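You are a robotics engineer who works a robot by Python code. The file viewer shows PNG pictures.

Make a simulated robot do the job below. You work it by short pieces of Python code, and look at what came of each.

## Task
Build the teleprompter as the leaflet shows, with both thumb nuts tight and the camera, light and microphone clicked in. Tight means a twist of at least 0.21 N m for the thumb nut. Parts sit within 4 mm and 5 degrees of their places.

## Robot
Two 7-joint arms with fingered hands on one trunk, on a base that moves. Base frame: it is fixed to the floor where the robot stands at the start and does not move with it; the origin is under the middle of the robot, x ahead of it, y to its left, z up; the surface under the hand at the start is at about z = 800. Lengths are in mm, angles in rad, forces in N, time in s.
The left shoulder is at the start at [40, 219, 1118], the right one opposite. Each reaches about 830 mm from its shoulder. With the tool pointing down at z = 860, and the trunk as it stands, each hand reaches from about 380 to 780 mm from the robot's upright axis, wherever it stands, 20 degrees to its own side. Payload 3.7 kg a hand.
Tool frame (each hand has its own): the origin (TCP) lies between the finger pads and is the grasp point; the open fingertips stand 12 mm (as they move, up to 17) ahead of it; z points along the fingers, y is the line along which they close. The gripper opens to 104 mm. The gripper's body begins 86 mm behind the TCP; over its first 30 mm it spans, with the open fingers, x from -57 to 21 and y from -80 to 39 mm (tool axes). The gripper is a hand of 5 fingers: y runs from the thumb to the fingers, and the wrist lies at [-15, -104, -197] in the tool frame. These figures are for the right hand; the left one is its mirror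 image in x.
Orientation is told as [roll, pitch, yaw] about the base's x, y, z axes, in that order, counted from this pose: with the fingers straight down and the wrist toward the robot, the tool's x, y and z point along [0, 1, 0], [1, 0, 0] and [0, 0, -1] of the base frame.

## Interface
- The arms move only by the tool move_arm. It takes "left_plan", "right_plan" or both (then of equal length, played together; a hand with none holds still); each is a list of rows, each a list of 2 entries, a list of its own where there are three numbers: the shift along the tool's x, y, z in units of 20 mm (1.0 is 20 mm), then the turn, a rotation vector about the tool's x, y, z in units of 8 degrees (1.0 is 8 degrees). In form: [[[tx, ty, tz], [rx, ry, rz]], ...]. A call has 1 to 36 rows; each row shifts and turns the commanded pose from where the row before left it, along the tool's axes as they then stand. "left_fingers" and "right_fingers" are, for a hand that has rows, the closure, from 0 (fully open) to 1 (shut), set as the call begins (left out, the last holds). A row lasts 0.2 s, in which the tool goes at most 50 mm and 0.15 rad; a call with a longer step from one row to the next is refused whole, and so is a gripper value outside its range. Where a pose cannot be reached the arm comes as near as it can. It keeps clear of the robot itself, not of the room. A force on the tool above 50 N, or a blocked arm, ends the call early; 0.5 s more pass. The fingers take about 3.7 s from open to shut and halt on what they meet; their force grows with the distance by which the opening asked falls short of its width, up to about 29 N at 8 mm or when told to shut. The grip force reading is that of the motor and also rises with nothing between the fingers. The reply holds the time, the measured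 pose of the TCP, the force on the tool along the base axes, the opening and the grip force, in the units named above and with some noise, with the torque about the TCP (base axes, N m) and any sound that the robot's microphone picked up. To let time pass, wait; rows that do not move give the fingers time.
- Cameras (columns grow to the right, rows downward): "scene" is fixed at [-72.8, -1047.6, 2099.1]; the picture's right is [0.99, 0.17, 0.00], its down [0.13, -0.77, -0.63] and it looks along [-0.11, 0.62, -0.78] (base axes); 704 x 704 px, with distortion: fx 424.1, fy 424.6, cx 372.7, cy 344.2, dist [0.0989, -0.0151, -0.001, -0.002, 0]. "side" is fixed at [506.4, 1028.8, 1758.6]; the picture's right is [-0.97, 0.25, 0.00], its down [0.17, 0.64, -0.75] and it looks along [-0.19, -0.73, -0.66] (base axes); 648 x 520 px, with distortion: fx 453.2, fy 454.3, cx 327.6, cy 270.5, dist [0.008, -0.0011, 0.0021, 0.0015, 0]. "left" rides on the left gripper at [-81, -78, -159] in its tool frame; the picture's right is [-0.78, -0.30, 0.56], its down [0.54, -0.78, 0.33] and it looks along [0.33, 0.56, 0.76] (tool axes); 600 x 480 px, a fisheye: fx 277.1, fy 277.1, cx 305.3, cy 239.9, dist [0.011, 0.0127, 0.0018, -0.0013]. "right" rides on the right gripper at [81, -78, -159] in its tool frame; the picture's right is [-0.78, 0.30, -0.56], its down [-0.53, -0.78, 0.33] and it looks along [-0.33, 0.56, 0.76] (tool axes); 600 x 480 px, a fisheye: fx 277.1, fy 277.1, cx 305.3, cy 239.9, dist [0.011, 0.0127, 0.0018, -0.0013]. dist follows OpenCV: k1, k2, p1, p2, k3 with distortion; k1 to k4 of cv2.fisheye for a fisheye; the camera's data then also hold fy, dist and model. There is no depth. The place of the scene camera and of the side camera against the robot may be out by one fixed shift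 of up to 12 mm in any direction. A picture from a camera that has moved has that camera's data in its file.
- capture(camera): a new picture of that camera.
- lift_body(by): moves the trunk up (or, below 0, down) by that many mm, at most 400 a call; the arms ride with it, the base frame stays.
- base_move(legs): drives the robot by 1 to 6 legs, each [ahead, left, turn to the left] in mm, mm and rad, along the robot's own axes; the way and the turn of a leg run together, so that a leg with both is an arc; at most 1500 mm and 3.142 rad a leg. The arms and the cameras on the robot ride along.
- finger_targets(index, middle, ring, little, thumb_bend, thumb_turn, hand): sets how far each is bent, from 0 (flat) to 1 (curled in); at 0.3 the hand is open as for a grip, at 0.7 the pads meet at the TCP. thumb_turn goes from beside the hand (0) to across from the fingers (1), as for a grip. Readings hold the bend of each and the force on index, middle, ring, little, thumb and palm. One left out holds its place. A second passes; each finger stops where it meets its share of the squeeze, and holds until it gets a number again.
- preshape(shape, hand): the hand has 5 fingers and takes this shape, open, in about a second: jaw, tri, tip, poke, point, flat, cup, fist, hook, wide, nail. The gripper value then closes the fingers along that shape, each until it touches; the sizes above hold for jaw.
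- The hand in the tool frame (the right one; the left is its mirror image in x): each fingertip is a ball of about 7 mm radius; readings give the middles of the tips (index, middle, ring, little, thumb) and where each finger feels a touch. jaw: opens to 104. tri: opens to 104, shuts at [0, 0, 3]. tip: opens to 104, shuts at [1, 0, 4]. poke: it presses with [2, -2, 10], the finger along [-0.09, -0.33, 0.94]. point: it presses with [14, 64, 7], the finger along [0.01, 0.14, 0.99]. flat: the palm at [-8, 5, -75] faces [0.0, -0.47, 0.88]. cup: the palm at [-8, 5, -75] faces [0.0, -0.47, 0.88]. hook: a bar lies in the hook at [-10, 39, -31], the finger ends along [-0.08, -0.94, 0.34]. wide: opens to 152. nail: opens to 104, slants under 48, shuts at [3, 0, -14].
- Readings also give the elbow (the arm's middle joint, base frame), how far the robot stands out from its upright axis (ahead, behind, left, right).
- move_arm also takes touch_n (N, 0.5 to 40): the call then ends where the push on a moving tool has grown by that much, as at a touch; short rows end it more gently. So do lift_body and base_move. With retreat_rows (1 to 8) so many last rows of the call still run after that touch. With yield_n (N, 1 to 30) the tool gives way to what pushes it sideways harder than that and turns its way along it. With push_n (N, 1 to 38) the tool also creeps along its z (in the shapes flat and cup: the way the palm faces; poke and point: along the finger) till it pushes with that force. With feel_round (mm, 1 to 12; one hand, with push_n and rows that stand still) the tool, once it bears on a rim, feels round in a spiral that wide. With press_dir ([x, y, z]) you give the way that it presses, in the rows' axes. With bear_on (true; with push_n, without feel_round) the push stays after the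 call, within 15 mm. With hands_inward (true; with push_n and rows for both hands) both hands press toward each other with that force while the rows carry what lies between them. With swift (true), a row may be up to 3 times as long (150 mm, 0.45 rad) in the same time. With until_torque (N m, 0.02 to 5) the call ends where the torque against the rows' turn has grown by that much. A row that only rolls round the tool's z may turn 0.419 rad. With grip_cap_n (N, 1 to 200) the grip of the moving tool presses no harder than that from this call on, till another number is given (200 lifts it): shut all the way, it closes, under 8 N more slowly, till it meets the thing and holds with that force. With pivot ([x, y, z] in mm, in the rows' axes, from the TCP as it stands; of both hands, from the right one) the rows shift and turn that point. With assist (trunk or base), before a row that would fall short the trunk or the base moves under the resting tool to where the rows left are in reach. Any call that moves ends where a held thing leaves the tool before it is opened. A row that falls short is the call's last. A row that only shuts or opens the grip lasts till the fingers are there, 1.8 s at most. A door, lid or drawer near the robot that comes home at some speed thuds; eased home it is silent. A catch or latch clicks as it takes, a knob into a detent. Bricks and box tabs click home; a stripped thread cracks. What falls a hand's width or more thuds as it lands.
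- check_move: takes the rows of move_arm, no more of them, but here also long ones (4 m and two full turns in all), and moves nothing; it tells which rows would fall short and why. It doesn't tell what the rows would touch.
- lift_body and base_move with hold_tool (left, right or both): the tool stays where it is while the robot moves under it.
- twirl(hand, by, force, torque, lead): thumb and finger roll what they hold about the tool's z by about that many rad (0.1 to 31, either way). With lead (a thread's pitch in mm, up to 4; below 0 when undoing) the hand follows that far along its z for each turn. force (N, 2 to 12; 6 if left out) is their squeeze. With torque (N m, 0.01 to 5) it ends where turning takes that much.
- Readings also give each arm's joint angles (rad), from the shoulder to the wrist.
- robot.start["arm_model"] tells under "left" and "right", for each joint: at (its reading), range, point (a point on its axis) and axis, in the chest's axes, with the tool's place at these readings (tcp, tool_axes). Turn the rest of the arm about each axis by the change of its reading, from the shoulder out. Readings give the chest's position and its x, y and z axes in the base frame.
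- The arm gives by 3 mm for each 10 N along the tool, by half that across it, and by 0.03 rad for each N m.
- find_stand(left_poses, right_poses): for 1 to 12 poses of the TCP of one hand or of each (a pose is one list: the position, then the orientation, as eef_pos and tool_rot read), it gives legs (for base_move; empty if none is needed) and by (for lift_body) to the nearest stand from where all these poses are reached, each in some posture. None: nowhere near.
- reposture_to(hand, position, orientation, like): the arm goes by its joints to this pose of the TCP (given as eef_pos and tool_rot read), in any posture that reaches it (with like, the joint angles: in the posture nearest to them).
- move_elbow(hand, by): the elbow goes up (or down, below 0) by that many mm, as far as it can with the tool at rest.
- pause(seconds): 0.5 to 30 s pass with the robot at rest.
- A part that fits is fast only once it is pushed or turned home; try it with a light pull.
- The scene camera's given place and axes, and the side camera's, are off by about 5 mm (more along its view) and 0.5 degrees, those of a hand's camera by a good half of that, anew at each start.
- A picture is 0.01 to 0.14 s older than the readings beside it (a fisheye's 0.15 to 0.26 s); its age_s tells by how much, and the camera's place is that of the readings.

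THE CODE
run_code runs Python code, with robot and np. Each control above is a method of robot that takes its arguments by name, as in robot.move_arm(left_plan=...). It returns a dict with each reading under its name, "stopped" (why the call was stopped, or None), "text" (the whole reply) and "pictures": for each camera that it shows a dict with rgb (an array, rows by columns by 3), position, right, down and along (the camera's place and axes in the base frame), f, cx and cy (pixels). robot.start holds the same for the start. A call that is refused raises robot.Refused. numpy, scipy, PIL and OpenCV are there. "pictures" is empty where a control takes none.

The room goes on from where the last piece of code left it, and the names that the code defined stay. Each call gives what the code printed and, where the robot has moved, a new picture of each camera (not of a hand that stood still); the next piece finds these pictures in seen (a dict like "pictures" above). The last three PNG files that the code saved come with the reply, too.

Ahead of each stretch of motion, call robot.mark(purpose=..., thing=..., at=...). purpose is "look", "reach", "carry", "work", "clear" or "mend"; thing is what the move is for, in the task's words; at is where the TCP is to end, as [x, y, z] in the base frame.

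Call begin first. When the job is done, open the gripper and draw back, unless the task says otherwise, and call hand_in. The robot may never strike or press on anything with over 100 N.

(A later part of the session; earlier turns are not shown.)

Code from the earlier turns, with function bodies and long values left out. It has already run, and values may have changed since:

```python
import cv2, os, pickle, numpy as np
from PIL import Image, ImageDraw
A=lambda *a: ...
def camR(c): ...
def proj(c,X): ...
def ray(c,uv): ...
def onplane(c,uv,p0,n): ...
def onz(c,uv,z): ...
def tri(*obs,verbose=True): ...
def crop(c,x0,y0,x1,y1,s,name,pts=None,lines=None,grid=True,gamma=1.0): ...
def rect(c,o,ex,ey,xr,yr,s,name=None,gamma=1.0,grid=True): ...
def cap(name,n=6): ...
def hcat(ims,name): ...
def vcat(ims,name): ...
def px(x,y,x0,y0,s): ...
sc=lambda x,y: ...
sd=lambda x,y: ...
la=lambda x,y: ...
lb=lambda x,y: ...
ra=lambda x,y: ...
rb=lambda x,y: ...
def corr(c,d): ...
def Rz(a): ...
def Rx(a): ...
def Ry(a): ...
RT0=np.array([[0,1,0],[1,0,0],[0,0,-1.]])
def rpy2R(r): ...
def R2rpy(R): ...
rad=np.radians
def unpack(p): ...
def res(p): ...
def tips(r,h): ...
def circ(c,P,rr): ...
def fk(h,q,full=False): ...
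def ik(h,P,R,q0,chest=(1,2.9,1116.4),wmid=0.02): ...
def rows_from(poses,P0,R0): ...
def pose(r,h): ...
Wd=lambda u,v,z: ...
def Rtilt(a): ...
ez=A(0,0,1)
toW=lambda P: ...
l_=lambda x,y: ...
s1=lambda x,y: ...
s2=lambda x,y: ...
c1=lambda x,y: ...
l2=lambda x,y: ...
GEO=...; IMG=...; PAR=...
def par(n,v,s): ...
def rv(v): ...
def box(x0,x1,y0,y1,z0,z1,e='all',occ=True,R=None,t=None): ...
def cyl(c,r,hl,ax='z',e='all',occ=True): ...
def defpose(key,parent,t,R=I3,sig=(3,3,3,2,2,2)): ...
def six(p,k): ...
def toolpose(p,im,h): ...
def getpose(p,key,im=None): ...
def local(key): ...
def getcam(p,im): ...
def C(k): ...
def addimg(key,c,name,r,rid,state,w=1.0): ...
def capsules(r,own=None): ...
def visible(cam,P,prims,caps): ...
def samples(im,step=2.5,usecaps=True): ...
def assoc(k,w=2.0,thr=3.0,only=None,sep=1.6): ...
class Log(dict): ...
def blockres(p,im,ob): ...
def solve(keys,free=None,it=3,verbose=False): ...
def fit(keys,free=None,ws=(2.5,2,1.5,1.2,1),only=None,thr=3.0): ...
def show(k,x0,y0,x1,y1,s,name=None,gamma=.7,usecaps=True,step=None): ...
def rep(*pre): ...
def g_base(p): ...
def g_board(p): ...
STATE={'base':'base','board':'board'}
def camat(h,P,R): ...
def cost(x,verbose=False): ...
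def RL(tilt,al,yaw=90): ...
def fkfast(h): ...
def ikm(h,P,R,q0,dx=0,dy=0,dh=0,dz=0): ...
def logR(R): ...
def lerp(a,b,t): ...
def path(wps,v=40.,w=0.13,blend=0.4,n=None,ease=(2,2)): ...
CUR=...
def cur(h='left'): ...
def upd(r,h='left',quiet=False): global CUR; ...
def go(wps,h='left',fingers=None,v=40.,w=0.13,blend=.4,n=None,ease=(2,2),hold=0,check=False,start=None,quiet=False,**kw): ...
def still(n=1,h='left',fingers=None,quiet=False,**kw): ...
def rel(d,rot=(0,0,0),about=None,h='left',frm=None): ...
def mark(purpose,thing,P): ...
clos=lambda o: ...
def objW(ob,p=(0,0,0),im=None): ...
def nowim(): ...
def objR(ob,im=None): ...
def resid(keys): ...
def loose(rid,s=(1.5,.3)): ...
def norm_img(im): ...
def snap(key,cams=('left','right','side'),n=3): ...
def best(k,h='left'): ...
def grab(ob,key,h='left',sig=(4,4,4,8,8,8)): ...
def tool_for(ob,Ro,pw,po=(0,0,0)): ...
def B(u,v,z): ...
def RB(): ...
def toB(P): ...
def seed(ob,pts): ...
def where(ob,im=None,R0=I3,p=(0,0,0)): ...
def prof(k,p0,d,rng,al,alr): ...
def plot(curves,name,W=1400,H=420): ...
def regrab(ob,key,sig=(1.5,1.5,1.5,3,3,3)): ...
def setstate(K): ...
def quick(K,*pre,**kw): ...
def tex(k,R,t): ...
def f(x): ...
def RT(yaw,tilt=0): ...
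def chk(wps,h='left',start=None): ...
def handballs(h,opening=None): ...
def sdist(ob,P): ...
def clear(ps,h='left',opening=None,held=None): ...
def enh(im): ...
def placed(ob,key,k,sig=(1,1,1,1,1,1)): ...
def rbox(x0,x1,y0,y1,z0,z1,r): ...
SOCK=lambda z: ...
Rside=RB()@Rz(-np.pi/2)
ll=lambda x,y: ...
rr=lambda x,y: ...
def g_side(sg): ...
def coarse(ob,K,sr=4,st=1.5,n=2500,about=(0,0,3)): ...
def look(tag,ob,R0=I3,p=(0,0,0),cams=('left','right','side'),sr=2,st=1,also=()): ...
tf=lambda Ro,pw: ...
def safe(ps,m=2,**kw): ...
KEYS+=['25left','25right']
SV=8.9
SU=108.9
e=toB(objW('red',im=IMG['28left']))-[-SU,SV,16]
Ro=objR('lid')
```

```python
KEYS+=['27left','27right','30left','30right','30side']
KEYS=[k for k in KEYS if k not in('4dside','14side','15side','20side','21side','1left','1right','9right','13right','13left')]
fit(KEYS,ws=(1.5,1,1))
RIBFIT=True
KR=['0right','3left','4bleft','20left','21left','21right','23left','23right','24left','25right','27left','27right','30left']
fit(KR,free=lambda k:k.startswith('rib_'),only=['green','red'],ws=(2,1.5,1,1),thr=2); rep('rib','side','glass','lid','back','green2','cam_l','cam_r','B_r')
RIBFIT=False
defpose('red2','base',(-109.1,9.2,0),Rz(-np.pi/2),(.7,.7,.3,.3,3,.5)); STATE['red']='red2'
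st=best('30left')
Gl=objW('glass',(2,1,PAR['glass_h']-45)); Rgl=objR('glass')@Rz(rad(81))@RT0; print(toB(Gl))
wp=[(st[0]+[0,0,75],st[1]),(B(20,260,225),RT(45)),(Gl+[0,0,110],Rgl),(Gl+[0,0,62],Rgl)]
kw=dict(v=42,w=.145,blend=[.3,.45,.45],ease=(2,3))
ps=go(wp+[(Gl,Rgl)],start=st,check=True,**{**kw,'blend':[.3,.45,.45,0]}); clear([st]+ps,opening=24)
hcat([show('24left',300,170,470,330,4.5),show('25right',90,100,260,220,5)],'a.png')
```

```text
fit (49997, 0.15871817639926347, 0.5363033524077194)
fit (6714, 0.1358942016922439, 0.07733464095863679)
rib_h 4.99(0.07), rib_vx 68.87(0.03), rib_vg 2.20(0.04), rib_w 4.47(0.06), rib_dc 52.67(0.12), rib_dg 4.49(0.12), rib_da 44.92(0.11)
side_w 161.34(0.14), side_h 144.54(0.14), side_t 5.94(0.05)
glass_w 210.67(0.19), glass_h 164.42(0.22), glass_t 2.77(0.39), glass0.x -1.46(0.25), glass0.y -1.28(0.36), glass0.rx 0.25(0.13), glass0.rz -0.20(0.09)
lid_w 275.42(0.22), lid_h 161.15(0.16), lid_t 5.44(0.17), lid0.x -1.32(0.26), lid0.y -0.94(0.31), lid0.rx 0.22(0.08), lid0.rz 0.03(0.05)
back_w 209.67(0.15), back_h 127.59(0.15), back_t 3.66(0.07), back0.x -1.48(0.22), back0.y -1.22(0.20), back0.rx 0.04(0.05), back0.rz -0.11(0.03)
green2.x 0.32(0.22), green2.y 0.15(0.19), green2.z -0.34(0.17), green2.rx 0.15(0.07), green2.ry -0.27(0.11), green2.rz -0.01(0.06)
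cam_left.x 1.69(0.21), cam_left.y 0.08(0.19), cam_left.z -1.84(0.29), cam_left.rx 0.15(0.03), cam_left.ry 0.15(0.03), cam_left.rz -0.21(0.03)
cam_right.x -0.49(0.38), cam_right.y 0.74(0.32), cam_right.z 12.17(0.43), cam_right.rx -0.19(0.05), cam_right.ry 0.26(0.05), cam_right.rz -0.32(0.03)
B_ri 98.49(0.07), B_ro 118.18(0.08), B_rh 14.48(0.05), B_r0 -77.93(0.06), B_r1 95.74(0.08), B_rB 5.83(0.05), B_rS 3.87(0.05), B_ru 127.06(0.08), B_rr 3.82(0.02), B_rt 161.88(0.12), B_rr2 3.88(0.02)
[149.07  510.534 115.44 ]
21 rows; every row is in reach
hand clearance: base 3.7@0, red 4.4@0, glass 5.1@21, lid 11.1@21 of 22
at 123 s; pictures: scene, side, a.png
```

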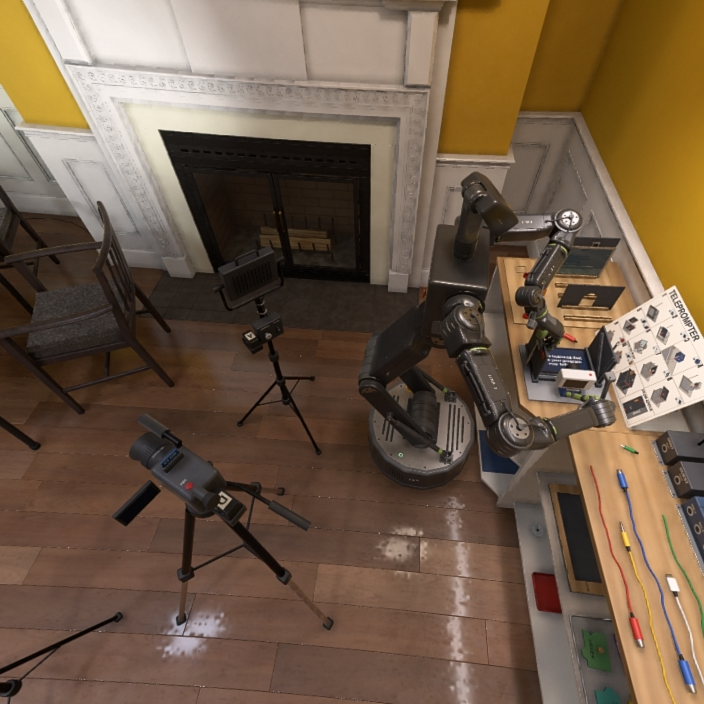

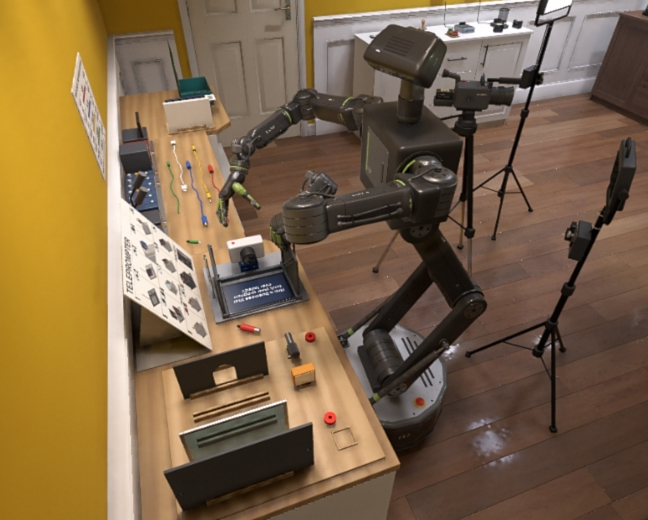

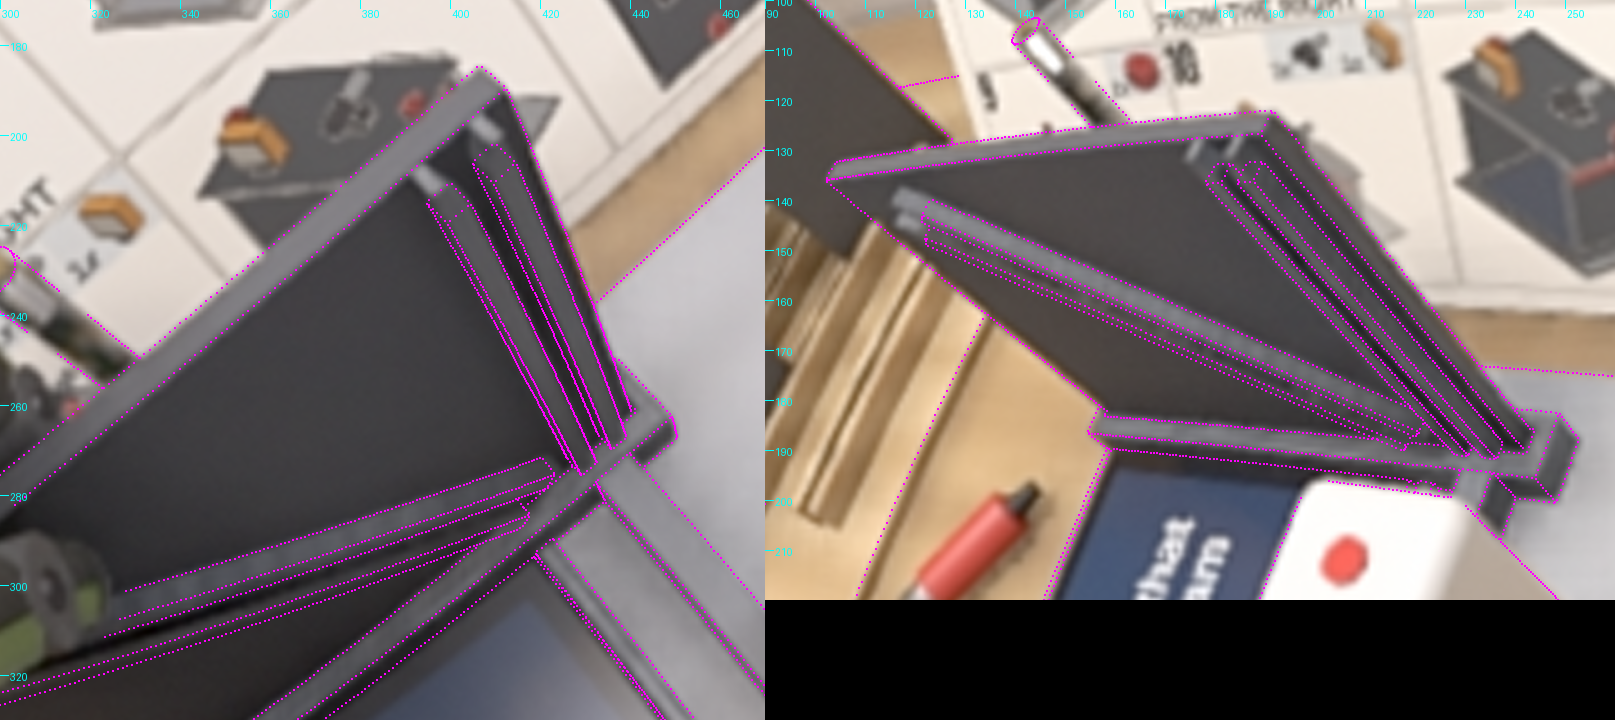

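```python
ims=[]
for k in('0right','1right','3left','25right','30left','26left'):
    im=IMG[k]; Ro_,to_=getpose(PAR,im['state']['green'],im)
    a=Ro_@A(1,0,-1)/2**.5; n_=Ro_@A(1,0,1)/2**.5
    o=rect(C(k),to_+Ro_@A(0,-2.97-5.8,75),a,-n_,(-100,95),(-18,18),7.5,gamma=.5)
    x=np.asarray(o,np.float32); m=np.median(x); o=Image.fromarray(np.clip((x-m)*3+110,0,255).astype(np.uint8)); ImageDraw.Draw(o).text((60,30),k+' '+str((Ro_.T@(C(k)['position']-to_)).round()),fill='yellow'); ims.append(o)
vcat(ims[:3],'a.png'); vcat(ims[3:],'b.png')
```

```text
at 123 s; pictures: a.png, b.png
```

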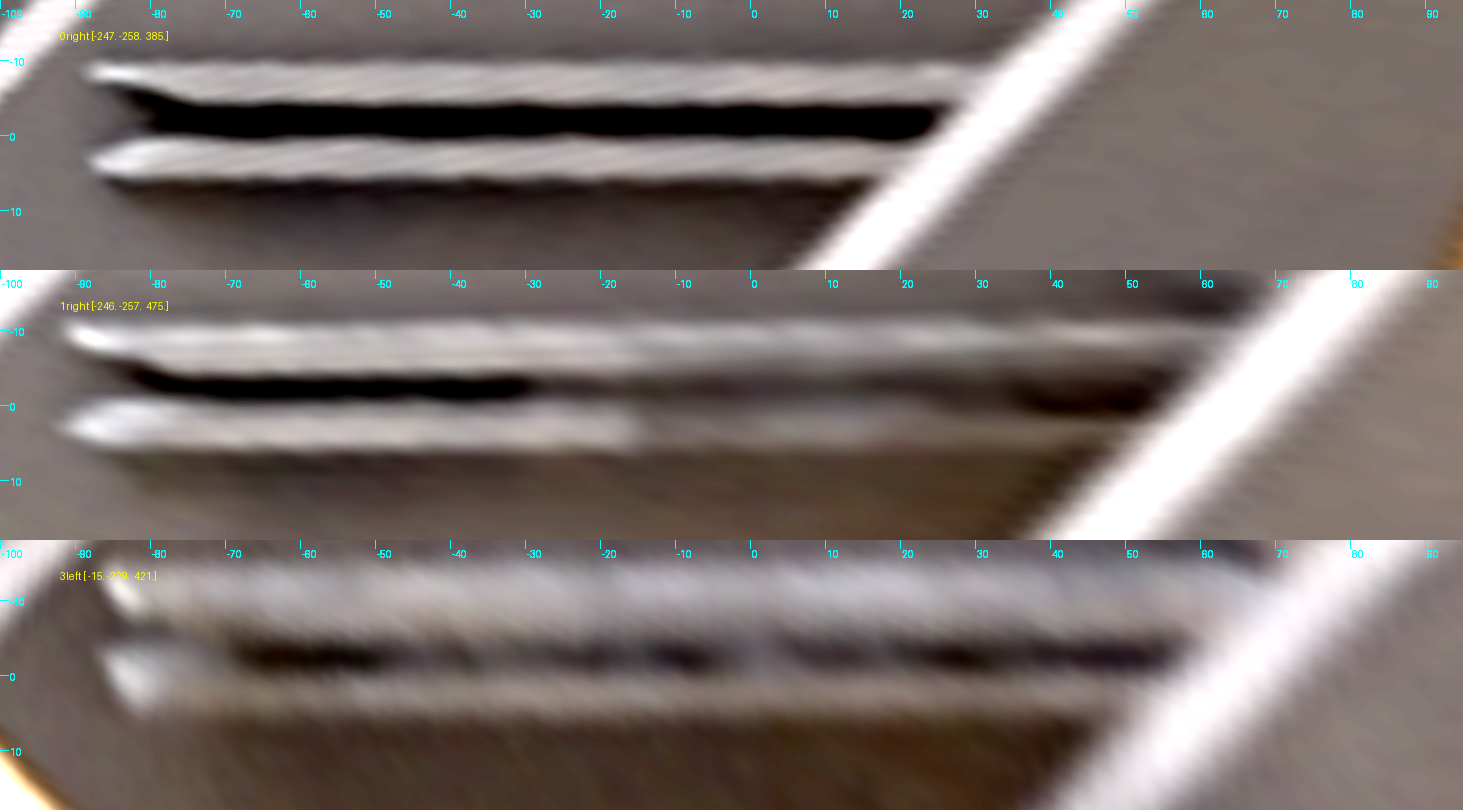

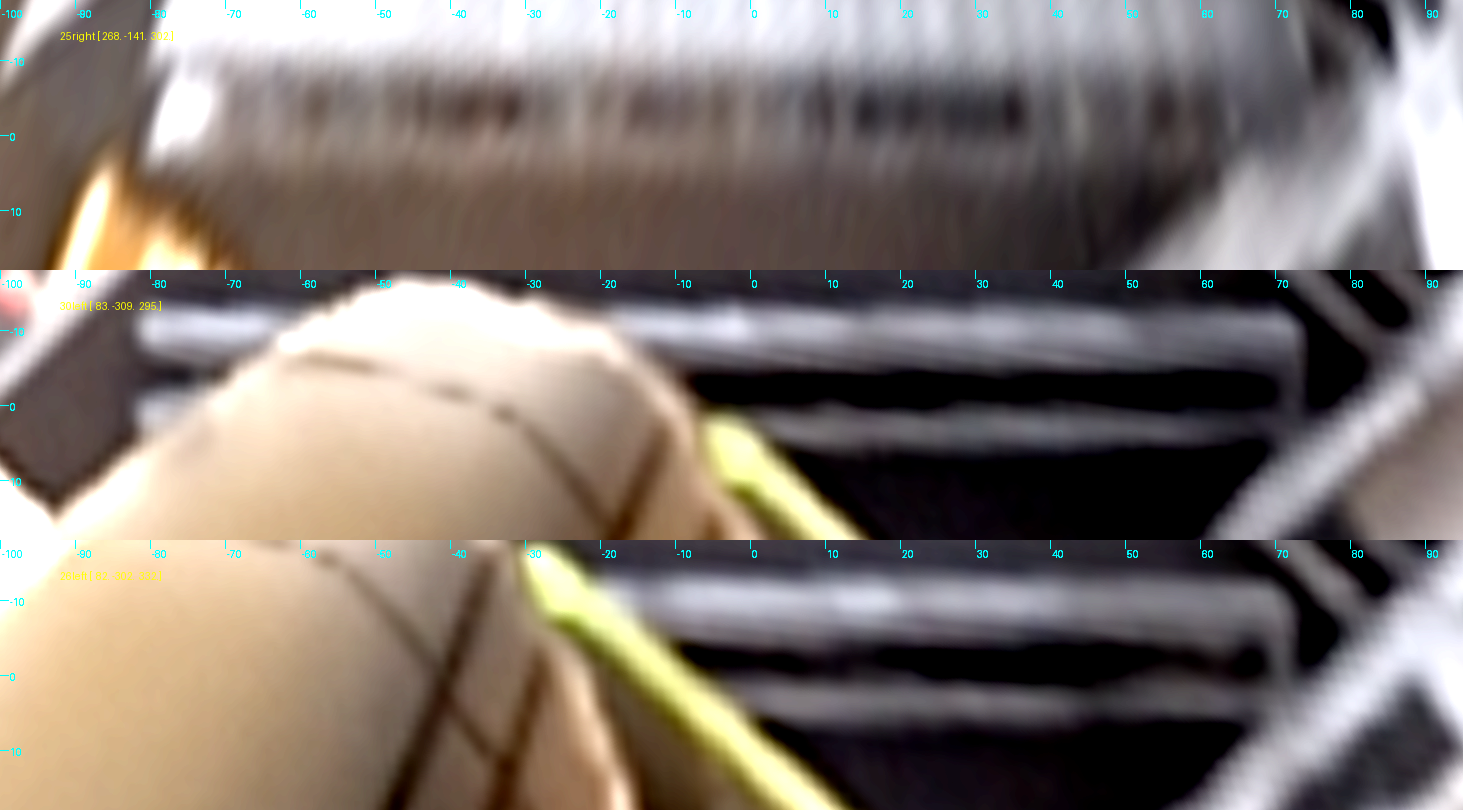

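```python
for n_,v_ in[('h',5.8),('vx',68.9),('vg',2.6),('w',4.8),('dc',55.0),('dg',2.5),('da',45)]: par('rib_'+n_,v_,0)
par('glass_t',3.2,.3)
mark('clear','red side panel',wp[0][0])
still(1,fingers=clos(24))
mark('reach','glass',Gl)
go(wp,start=st,hold=3,**kw)
K=snap('31'); quick(K,'red2','green2','glass0'); where('red',None,Rz(-np.pi/2)); where('green',None,Rz(-np.pi/2)); KEYS+=K
Gl=objW('glass',(2,1,PAR['glass_h']-45)); print(toB(Gl),toB(best('31left')[0]))
show('31left',170,80,480,400,3.5,'a.png')
```

```text
left t 125.0 W [-105.5  -21.6  940.6] rot [-0.071, -0.022, -0.088] F [-0.   0.9  0.2] T [ 0.01 -0.02 -0.02] open 25.2 grip 0.0 ff [0.1, 0.1, 0.0, 0.0, 0.0, 0.0] 
   q [1.639, 0.243, -1.916, 2.238, 0.764, -1.492, 2.07] chest [3.2, -1.5, 1210.6] stop None
    ['left_mean force: [-0.1, 0.24, 0.36]', 'right_mean force: [0.16, -0.11, 0.29]', "left joints allow a turn about the tool's z of: [1.396, -1.222]"]
left t 130.4 W [151.7 508.3 988.7] rot [0.0, -0.007, 1.504] F [0.7 0.5 0.9] T [0.   0.01 0.01] open 25.2 grip 0.0 ff [0.0, 0.0, 0.0, 0.0, 0.0, 0.0] 
   q [1.702, 0.908, -1.895, 1.121, 1.093, -1.51, 1.766] chest [3.1, -2.3, 1210.7] stop None
    ['left_mean force: [0.01, -0.09, -0.04]', 'right_mean force: [-0.22, 0.1, 0.29]', "left joints allow a turn about the tool's z of: [2.269, -0.698]"]
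fit (2207, 0.13640929609849392, 0.027939130980551605)
31left board 153 0.09, back 44 0.06, glass 192 0.21, lid 146 0.17, nut2 54 0.13, li 33 0.21
31right base 384 0.15, board 120 0.22, back 61 0.11, green 200 0.10, red 153 0.10, glass 113 0.14, lid 97 0.08, ris 127 0.22, nut1 35 0.20, nut2 6 0.10, li 28 0.19, mic 36 0.23, kam 183 0.15
31side board 191 0.12, back 45 0.09, red 4 0.23, glass 38 0.13, lid 165 0.10, nut1 33 0.12, nut2 32 0.14, li 33 0.10, mic 20 0.28
red2.x -0.00(0.31), red2.y -0.01(0.55), red2.z 0.01(0.26), red2.rx 0.16(0.14), red2.ry 0.15(0.14), red2.rz 0.16(0.09)
green2.x 0.05(0.47), green2.y -0.42(0.60), green2.z -0.07(0.26), green2.rx 0.07(0.13), green2.ry -0.23(0.18), green2.rz -0.05(0.11)
glass0.x -1.61(0.12), glass0.y -0.60(0.25), glass0.rx 0.47(0.11), glass0.rz 0.32(0.10)
n31l.x -1.08(0.11), n31l.y -0.02(0.13), n31l.z -1.00(0.11), n31l.rx -0.00(0.04), n31l.ry 0.05(0.03), n31l.rz 0.00(0.02)
n31r.x 0.26(0.07), n31r.y -0.30(0.08), n31r.z 0.06(0.15), n31r.rx -0.01(0.02), n31r.ry 0.02(0.02), n31r.rz -0.02(0.01)
red at B [-109.1     9.19    0.01] rot [0.16 0.15 0.16]
green at B [109.05   8.48  -0.07] rot [ 0.07 -0.23 -0.05]
[148.921 510.781 115.441] [148.831 509.316 177.072]
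at 130 s; pictures: scene, left, side, a.png
```

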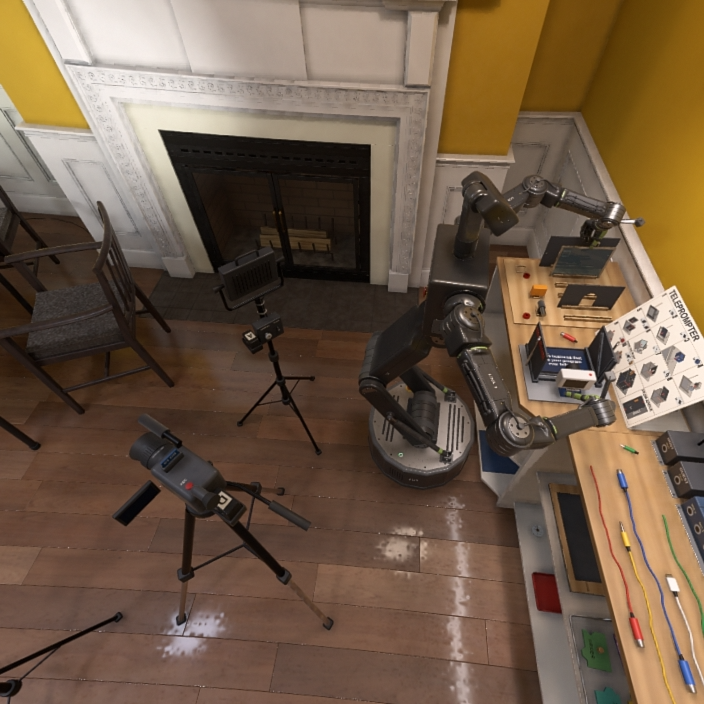

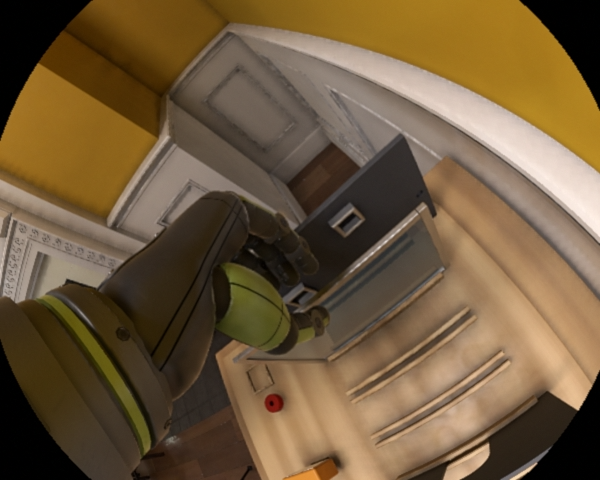

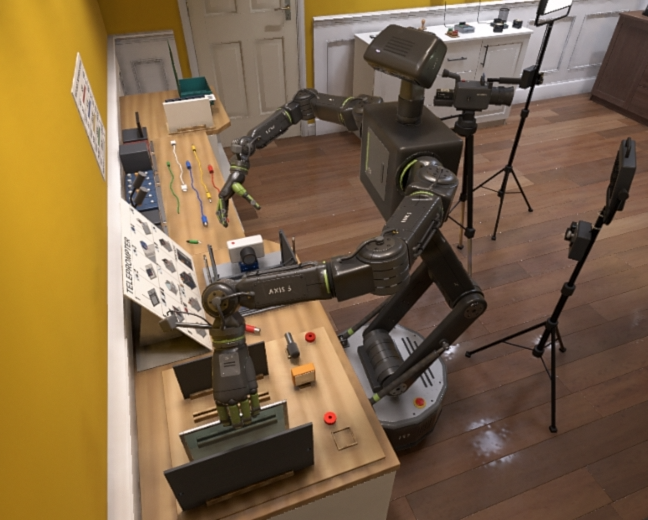

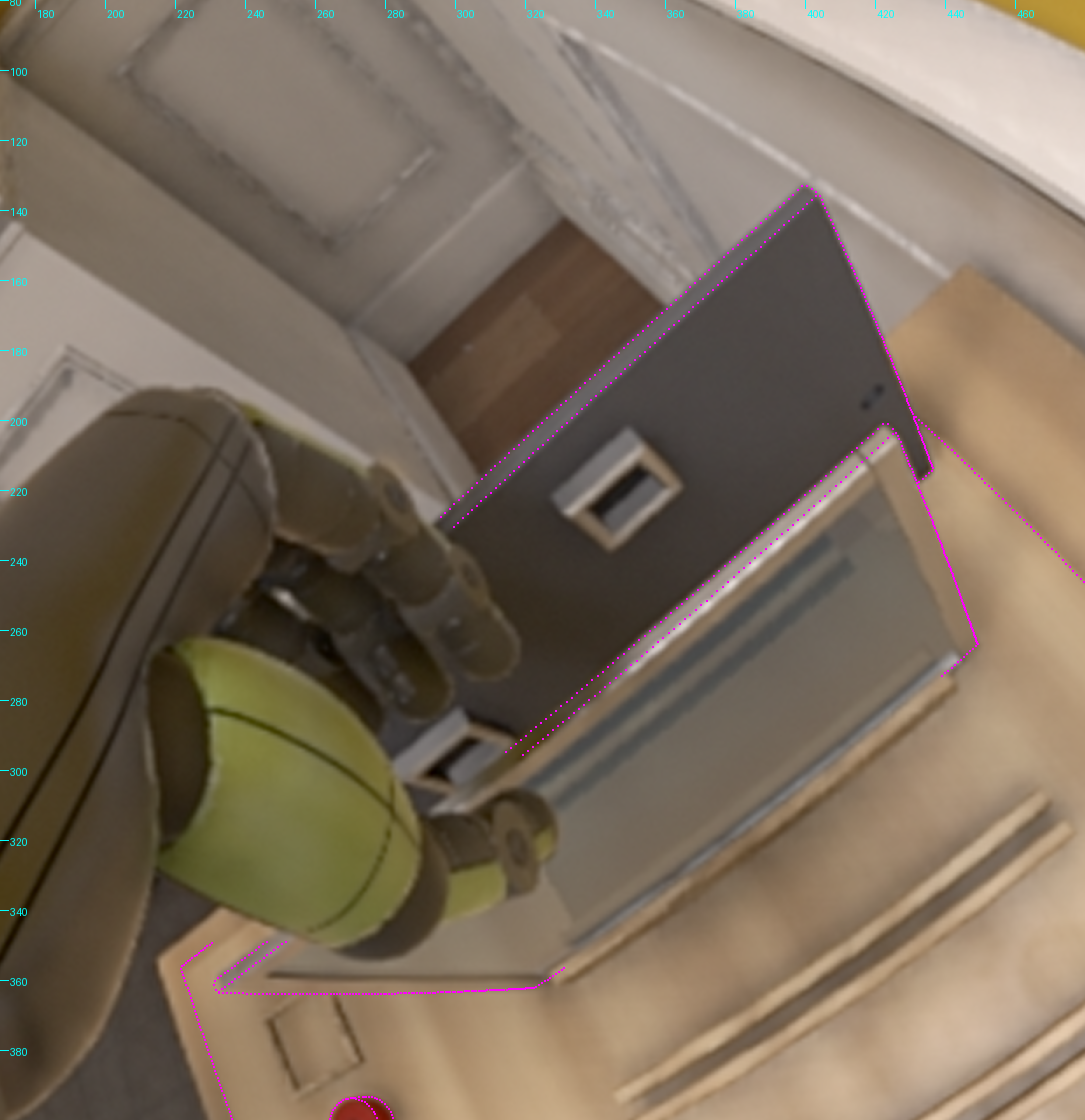

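```python
par('glass_t',3.7,.15)
go([(Gl,Rgl)],start=best('31left'),v=12,ease=(1,2))
still(1,fingers=1.0); print(CUR['left_fingertips'])
grab('glass','glass1',sig=(1,1.5,.7,2,.5,2))
K=snap('32',('left','right')); quick(K,'glass1'); where('glass','32left'); KEYS+=['32left']
show('32left',170,60,480,400,3,'a.png')
```

```text
left t 132.2 W [152.4 512.3 927.3] rot [0.0, -0.007, 1.503] F [-0.5  0.  -0.2] T [ 0.    0.   -0.01] open 25.2 grip 0.1 ff [0.1, 0.1, 0.0, 0.1, 0.1, 0.0] 
   q [1.593, 0.876, -1.939, 1.065, 1.096, -1.388, 1.826] chest [3.2, -2.3, 1210.4] stop None
    ["left joints allow a turn about the tool's z of: [2.269, -0.524]"]
left t 134.1 W [152.6 512.5 927.5] rot [0.0, -0.007, 1.503] F [0.1 0.7 0.1] T [ 0.02 -0.06 -0.05] open 0.0 grip 29.4 ff [16.3, 5.7, 3.8, 0.0, 25.6, 0.1] 
   q [1.593, 0.876, -1.939, 1.065, 1.096, -1.388, 1.826] chest [3.2, -2.2, 1210.4] stop None
    ['left_mean force: [-0.11, 0.07, 0.17]', 'left_touch: [[-6.8, 3.7, 4.3], [8.7, -0.1, 3.0], [25.7, -2.7, -0.4], -, [-0.5, -4.1, 2.6]]', 'right_mean force: [0.09, 0.08, 0.01]', "left joints allow a turn about the tool's z of: [2.269, -0.524]"]
[[-7.0, 5.7, 5.3], [10.0, 4.6, 2.2], [26.6, 1.7, 0.3], [43.6, 3.0, -11.9], [-0.5, -7.1, 1.9]]
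fit (2009, 0.14224378639567314, 0.027934088224320128)
32left board 150 0.09, back 18 0.06, glass 99 0.25, lid 169 0.16, nut2 66 0.14
32right base 383 0.15, board 118 0.27, back 64 0.11, green 200 0.10, red 153 0.09, glass 97 0.31, lid 82 0.09, ris 126 0.17, nut1 32 0.15, nut2 6 0.12, li 28 0.15, mic 35 0.22, kam 183 0.16
glass1.x -0.35(0.31), glass1.y -1.06(0.37), glass1.z -0.17(0.43), glass1.rx 0.35(0.23), glass1.ry 0.23(0.16), glass1.rz 0.26(0.19)
n32l.x -1.18(0.08), n32l.y -0.27(0.13), n32l.z -0.83(0.10), n32l.rx -0.01(0.04), n32l.ry 0.02(0.03), n32l.rz 0.09(0.02)
n32r.x 0.27(0.07), n32r.y -0.26(0.07), n32r.z 0.12(0.12), n32r.rx -0.03(0.02), n32r.ry 0.02(0.02), n32r.rz -0.01(0.01)
glass at B [145.83 508.44  -4.29] rot [0.17 0.27 0.24]
at 134 s; pictures: scene, left, side, a.png
```

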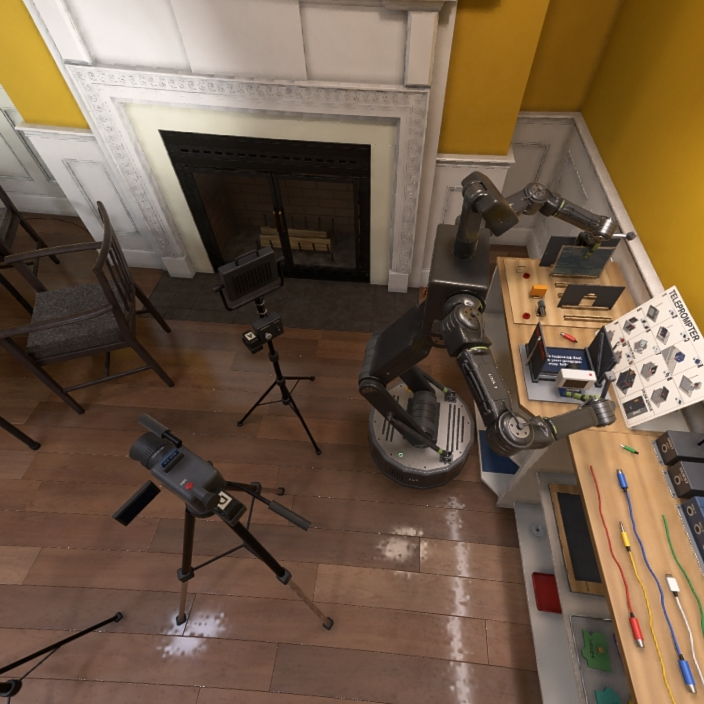

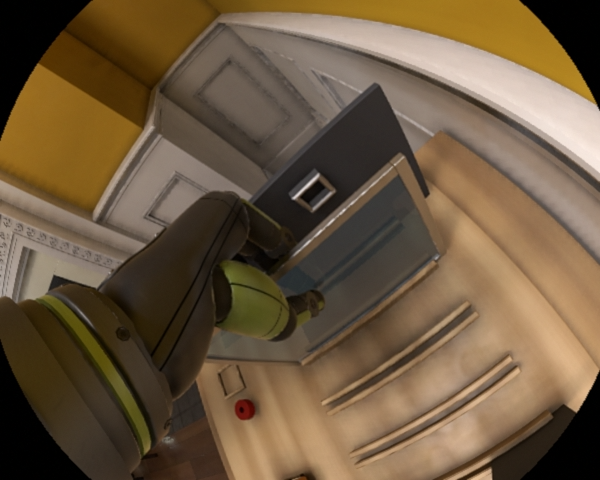

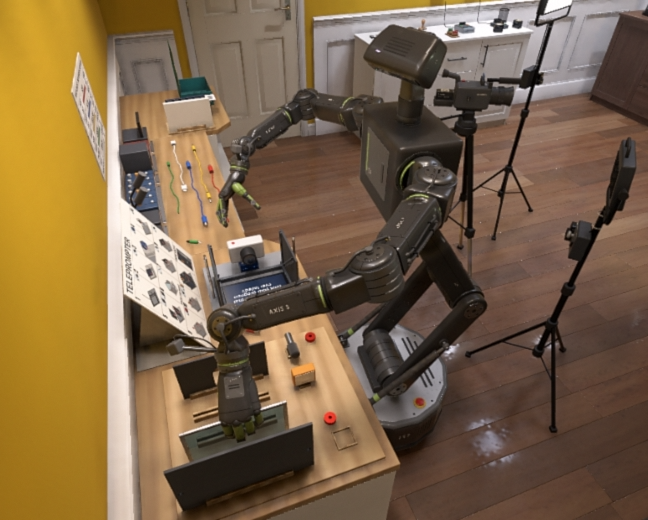

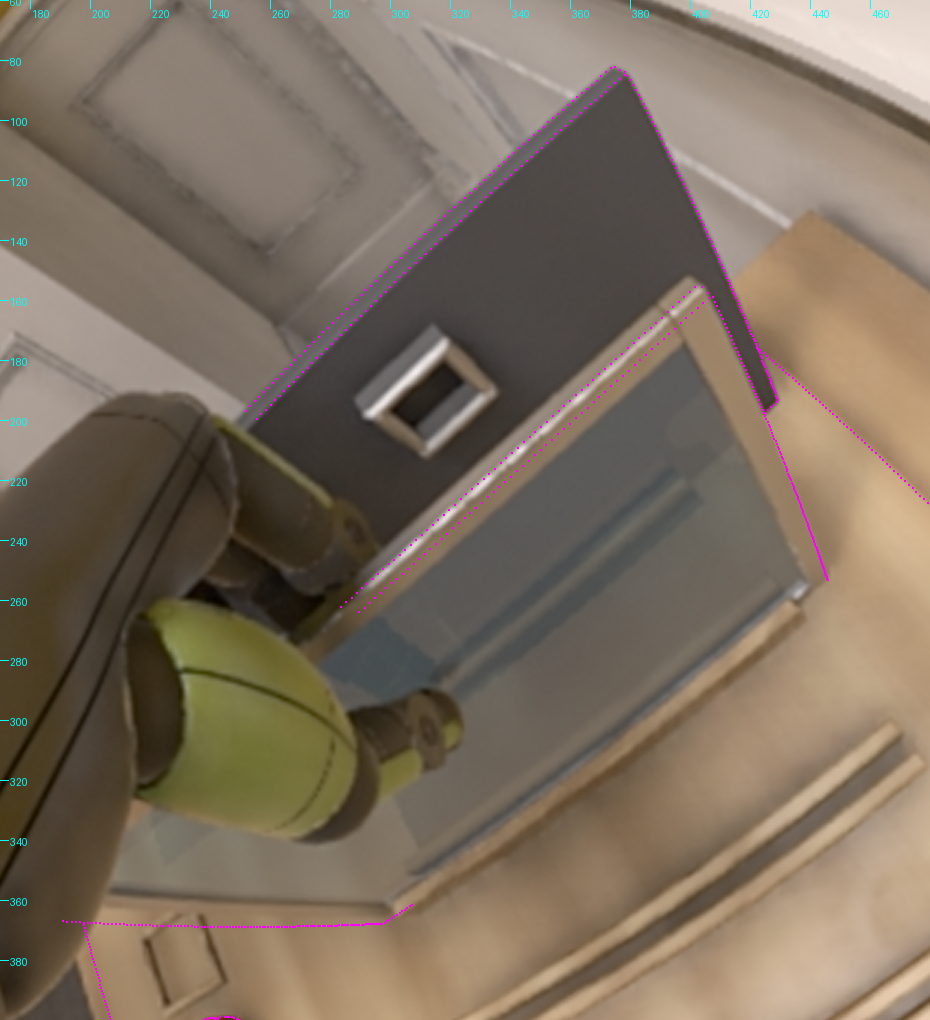

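```python
par('glass_t',4,.4); par('glass_r',1.2,.3); par('glass_b',8,1); par('glass_h',164,1.5); par('glass_w',210.3,1)
def g_glass(p):
    w,h,t,r,b=p['glass_w']/2,p['glass_h'],p['glass_t']/2,p['glass_r'],p['glass_b']
    L=[box(-w,w,-t+r,t-r,r,h-r,e=None),box(-w+r,w-r,-t+r,t-r,0,h,e=None)]
    for y in(-t+r,t-r):
        for s in(-1,1): L+=[cyl((s*(w-r),y,h/2),r,h/2-r,'z','side'),cyl((s*(w-b+r),y,h/2),r,h/2-b,'z','side'),cyl((0,y,h/2+s*(h/2-r)),r,w-r,'x','side'),cyl((0,y,h/2+s*(h/2-b+r)),r,w-b,'x','side')]
    for s in(-1,1): L+=[box(s*(w-r),s*(w-b+r),-t,t,r,h-r,e=None),box(-w+r,w-r,-t,t,h/2+s*(h/2-r),h/2+s*(h/2-b+r),e=None)]
    return L
GEO['glass']=g_glass
GR=lambda s,n=0,u=0:B(u,8.9-.7071*s-.7071*(2+n),75-.7071*s+.7071*(2+n))
R45=RB()@Rx(-np.pi/4)
st=best('32left'); tg=tool_for('glass',R45,GR(-120,3))
wp=[(st[0]+[0,0,110],st[1]),tool_for('glass',RB()@Rx(-rad(10)),B(70,370,175)),tool_for('glass',RB()@Rx(-rad(35)),B(0,160,185)),tg]
kw=dict(v=32,w=.1,blend=[.45,.45,.45],ease=(3,3))
ps=go(wp,start=st,check=True,**kw); safe(ps[2:],held='glass')
assert chk(wp+[tool_for('glass',R45,GR(s)) for s in(-60,0,70)])
mark('carry','glass',tool_for('glass',R45,GR(68.5))[0])
go(wp,start=st,hold=5,**kw)
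K=look('33','glass',Rx(-np.pi/4),sr=4,st=1.5)
hcat([show('33left',170,120,520,440,2.4),show('33right',0,80,220,380,2.6)],'a.png')
```

```text
19 rows; every row is in reach
hand clearance: lid 34.5@0 of 17
glass clearance: board 33.4@0, back 49.9@8, green 18.4@16, red 18.2@16 of 17
every row is in reach
left t 139.3 W [   5.3  175.  1057.7] rot [-0.166, 0.767, 1.444] F [ 0.2 -0.  -1.1] T [-0.01  0.   -0.01] open 0.0 grip 28.9 ff [17.5, 5.8, 3.2, 0.1, 25.5, 0.0] 
   q [1.766, 0.998, -1.614, 1.957, 1.691, -1.468, 2.512] chest [2.8, -2.8, 1211.0] stop None
    ['left_mean force: [-0.13, 0.03, -0.95]', 'left_touch: [[-7.4, 2.7, 4.1], [8.8, -0.1, 2.3], [25.8, -3.4, 0.0], -, [0.0, -2.9, 2.2]]', 'right_mean force: [0.1, 0.08, 0.11]', "left joints allow a turn about the tool's z of: [1.571, -1.396]"]
fit (2438, 0.1629512765014854, 0.03528786421743624)
coarse [-0.1  1.  -1.4  1.3  1.1 -1. ] 186 217
fit (2894, 0.17180226570310303, 0.06281784823094548)
33left base 274 0.15, board 188 0.18, back 201 0.19, green 66 0.28, red 72 0.11, glass 228 0.23, lid 67 0.07, ris 16 0.19, nut2 44 0.16, li 50 0.16, mic 41 0.28, kam 122 0.27
33right base 389 0.15, board 86 0.22, back 51 0.10, green 195 0.10, red 155 0.10, glass 133 0.35, lid 24 0.10, ris 122 0.23, nut1 39 0.16, nut2 4 0.31, li 22 0.13, mic 37 0.23, kam 181 0.16
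33side base 211 0.20, board 189 0.15, back 44 0.07, green 9 0.14, red 25 0.12, glass 87 0.31, lid 171 0.11, nut1 33 0.12, nut2 32 0.13, li 33 0.15, mic 18 0.23, kam 27 0.23
glass_33.x -0.68(0.16), glass_33.y 1.70(0.14), glass_33.z -0.14(0.20), glass_33.rx -1.16(0.09), glass_33.ry -0.29(0.11), glass_33.rz -0.12(0.09)
n33l.x 0.05(0.11), n33l.y 0.63(0.13), n33l.z 0.05(0.10), n33l.rx 0.03(0.02), n33l.ry -0.02(0.03), n33l.rz -0.07(0.01)
n33r.x 0.31(0.07), n33r.y -0.75(0.07), n33r.z 0.25(0.12), n33r.rx -0.07(0.02), n33r.ry -0.02(0.02), n33r.rz 0.03(0.01)
glass at B [  0.64  90.64 166.27] rot [0.1  1.5  0.72]
at 139 s; pictures: scene, left, side, a.png
```

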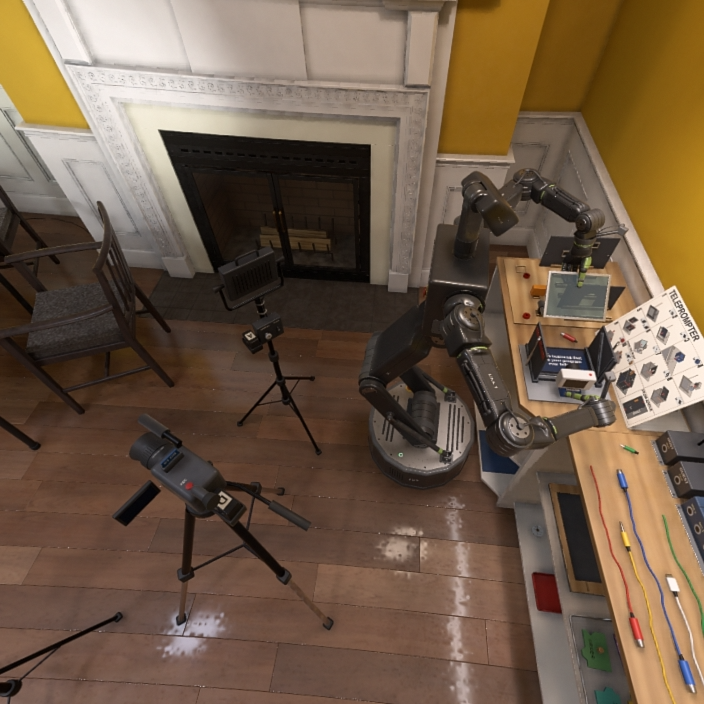

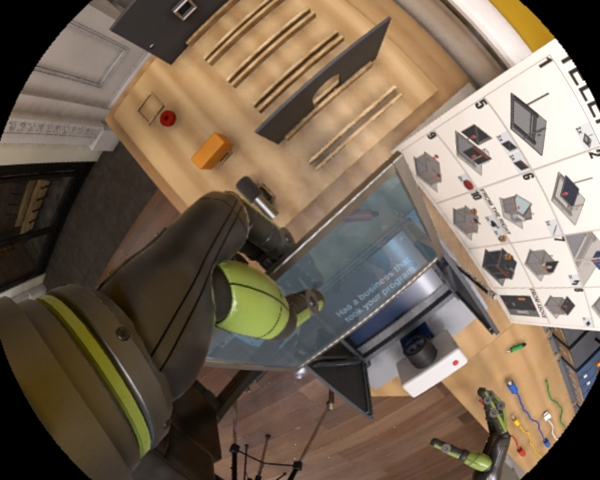

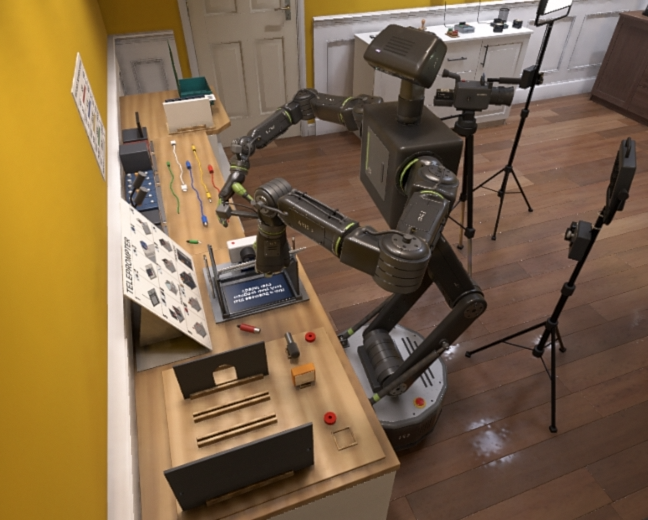

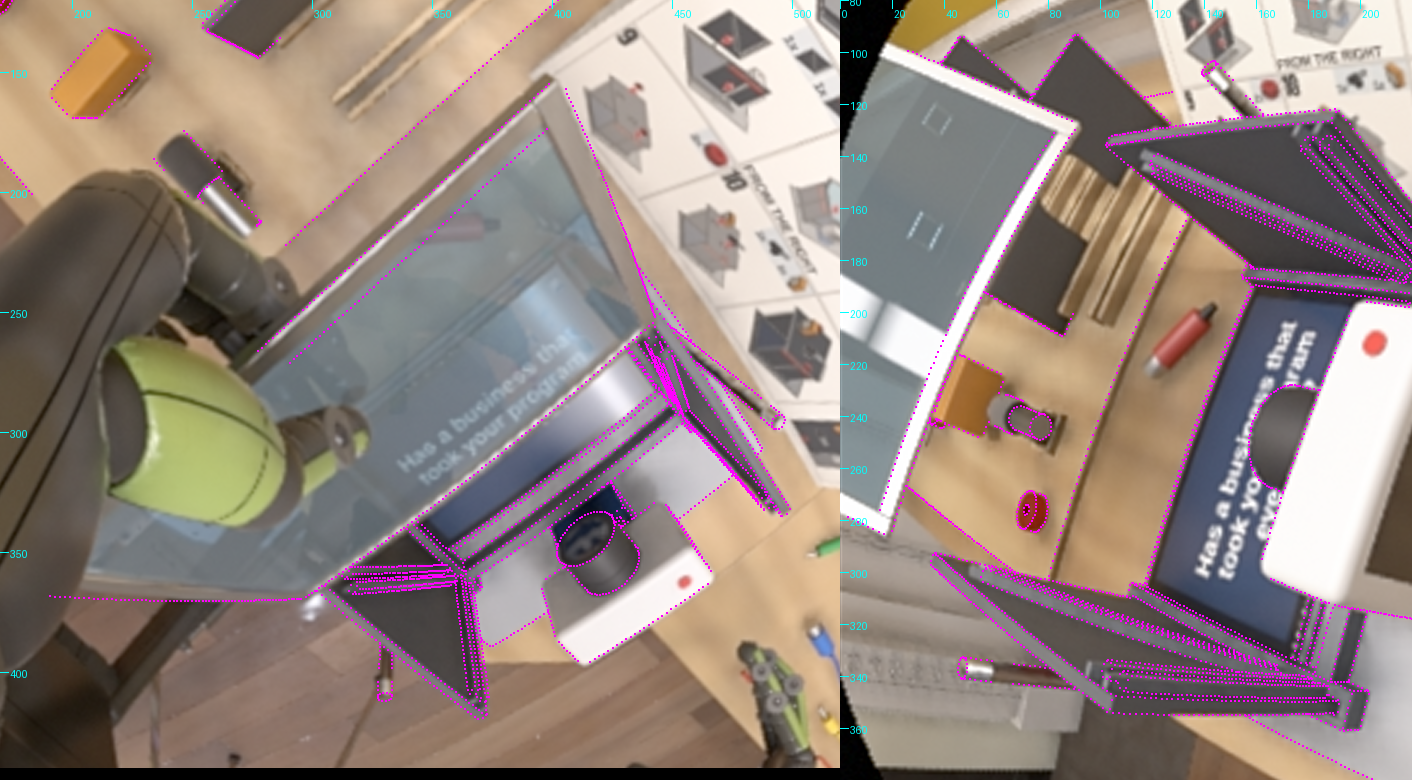

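```python
w,h,t=PAR['glass_w']/2,PAR['glass_h'],PAR['glass_t']/2
ll=lambda x,y:px(x,y,170,120,2.4); rr=lambda x,y:px(x-840,y,0,80,2.6)
seed('glass',[('33left',(w,t,h),ll(547,72)),('33left',(w,-t,h),ll(557,83)),('33left',(-w,-t,0),ll(305,598)),('33left',(w,-t,0),ll(657,322)),('33right',(w,-t,0),rr(1077,121)),('33right',(-w,-t,0),rr(886,535))])
quick(K,'glass_33',ws=(1.5,1.2,1,1)); where('glass','33left',Rx(-np.pi/4))
KG=['0side','4bleft','4dright','20left','25left','30right','30side','31left','31right','32left']+K
fit(KG,free=lambda k:k.startswith(('glass','n33')),ws=(2,1.5,1.2,1,1)); rep('glass_'); where('glass','33left',Rx(-np.pi/4)); resid(K)
hcat([show('33left',370,140,470,290,5),show('33left',200,330,340,400,5),show('33right',0,85,110,300,3.5)],'a.png')
```

```text
seed (12, 0.4474179545222665, 1.1456261355440202e-06)
fit (2913, 0.17266568849522, 0.008587859949503696)
33left base 277 0.15, board 188 0.21, back 201 0.19, green 66 0.27, red 72 0.12, glass 238 0.16, lid 67 0.07, ris 16 0.17, nut2 44 0.18, li 50 0.15, mic 41 0.27, kam 120 0.27
33right base 392 0.16, board 87 0.21, back 51 0.09, green 196 0.10, red 155 0.10, glass 134 0.37, lid 24 0.09, ris 124 0.23, nut1 39 0.16, nut2 5 0.27, li 22 0.10, mic 37 0.23, kam 181 0.16
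33side base 210 0.20, board 189 0.15, back 44 0.07, green 9 0.14, red 25 0.12, glass 86 0.49, lid 171 0.11, ris 1 0.22, nut1 33 0.12, nut2 32 0.13, li 33 0.15, mic 18 0.23, kam 26 0.23
glass_33.x -0.92(0.17), glass_33.y 1.54(0.13), glass_33.z -0.14(0.20), glass_33.rx -0.25(0.10), glass_33.ry -0.32(0.09), glass_33.rz -0.36(0.09)
n33l.x 0.02(0.10), n33l.y 0.64(0.13), n33l.z 0.01(0.10), n33l.rx 0.03(0.02), n33l.ry -0.03(0.03), n33l.rz -0.07(0.01)
n33r.x 0.32(0.07), n33r.y -0.73(0.07), n33r.z 0.25(0.12), n33r.rx -0.07(0.02), n33r.ry -0.02(0.02), n33r.rz 0.03(0.01)
glass at B [  0.82  90.5  166.38] rot [-0.81  1.73  0.79]
fit (4297, 0.16289340823920267, 0.026456892722494574)
glass_w 210.73(0.13), glass_h 163.52(0.13), glass_t 4.66(0.21), glass_r 1.14(0.22), glass_b 8.86(0.16), glass_33.x -0.77(0.15), glass_33.y 2.02(0.14), glass_33.z 0.74(0.19), glass_33.rx 0.27(0.09), glass_33.ry -0.19(0.09), glass_33.rz -0.50(0.10)
glass at B [  0.78  90.13 165.4 ] rot [-1.28  1.99  0.74]
33left base 274 0.15, board 188 0.18, back 201 0.24, green 66 0.28, red 72 0.14, glass 309 0.19, lid 67 0.07, ris 16 0.20, nut2 44 0.19, li 50 0.17, mic 40 0.27, kam 121 0.26
33right base 389 0.16, board 85 0.21, back 50 0.10, green 196 0.09, red 155 0.10, glass 120 0.11, lid 24 0.07, ris 122 0.24, nut1 40 0.19, nut2 5 0.13, li 24 0.11, mic 37 0.24, kam 181 0.15
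33side base 211 0.20, board 189 0.15, back 44 0.07, green 9 0.14, red 25 0.12, glass 96 0.22, lid 171 0.11, nut1 33 0.12, nut2 32 0.13, li 33 0.15, mic 18 0.23, kam 26 0.23
at 139 s; pictures: a.png
```

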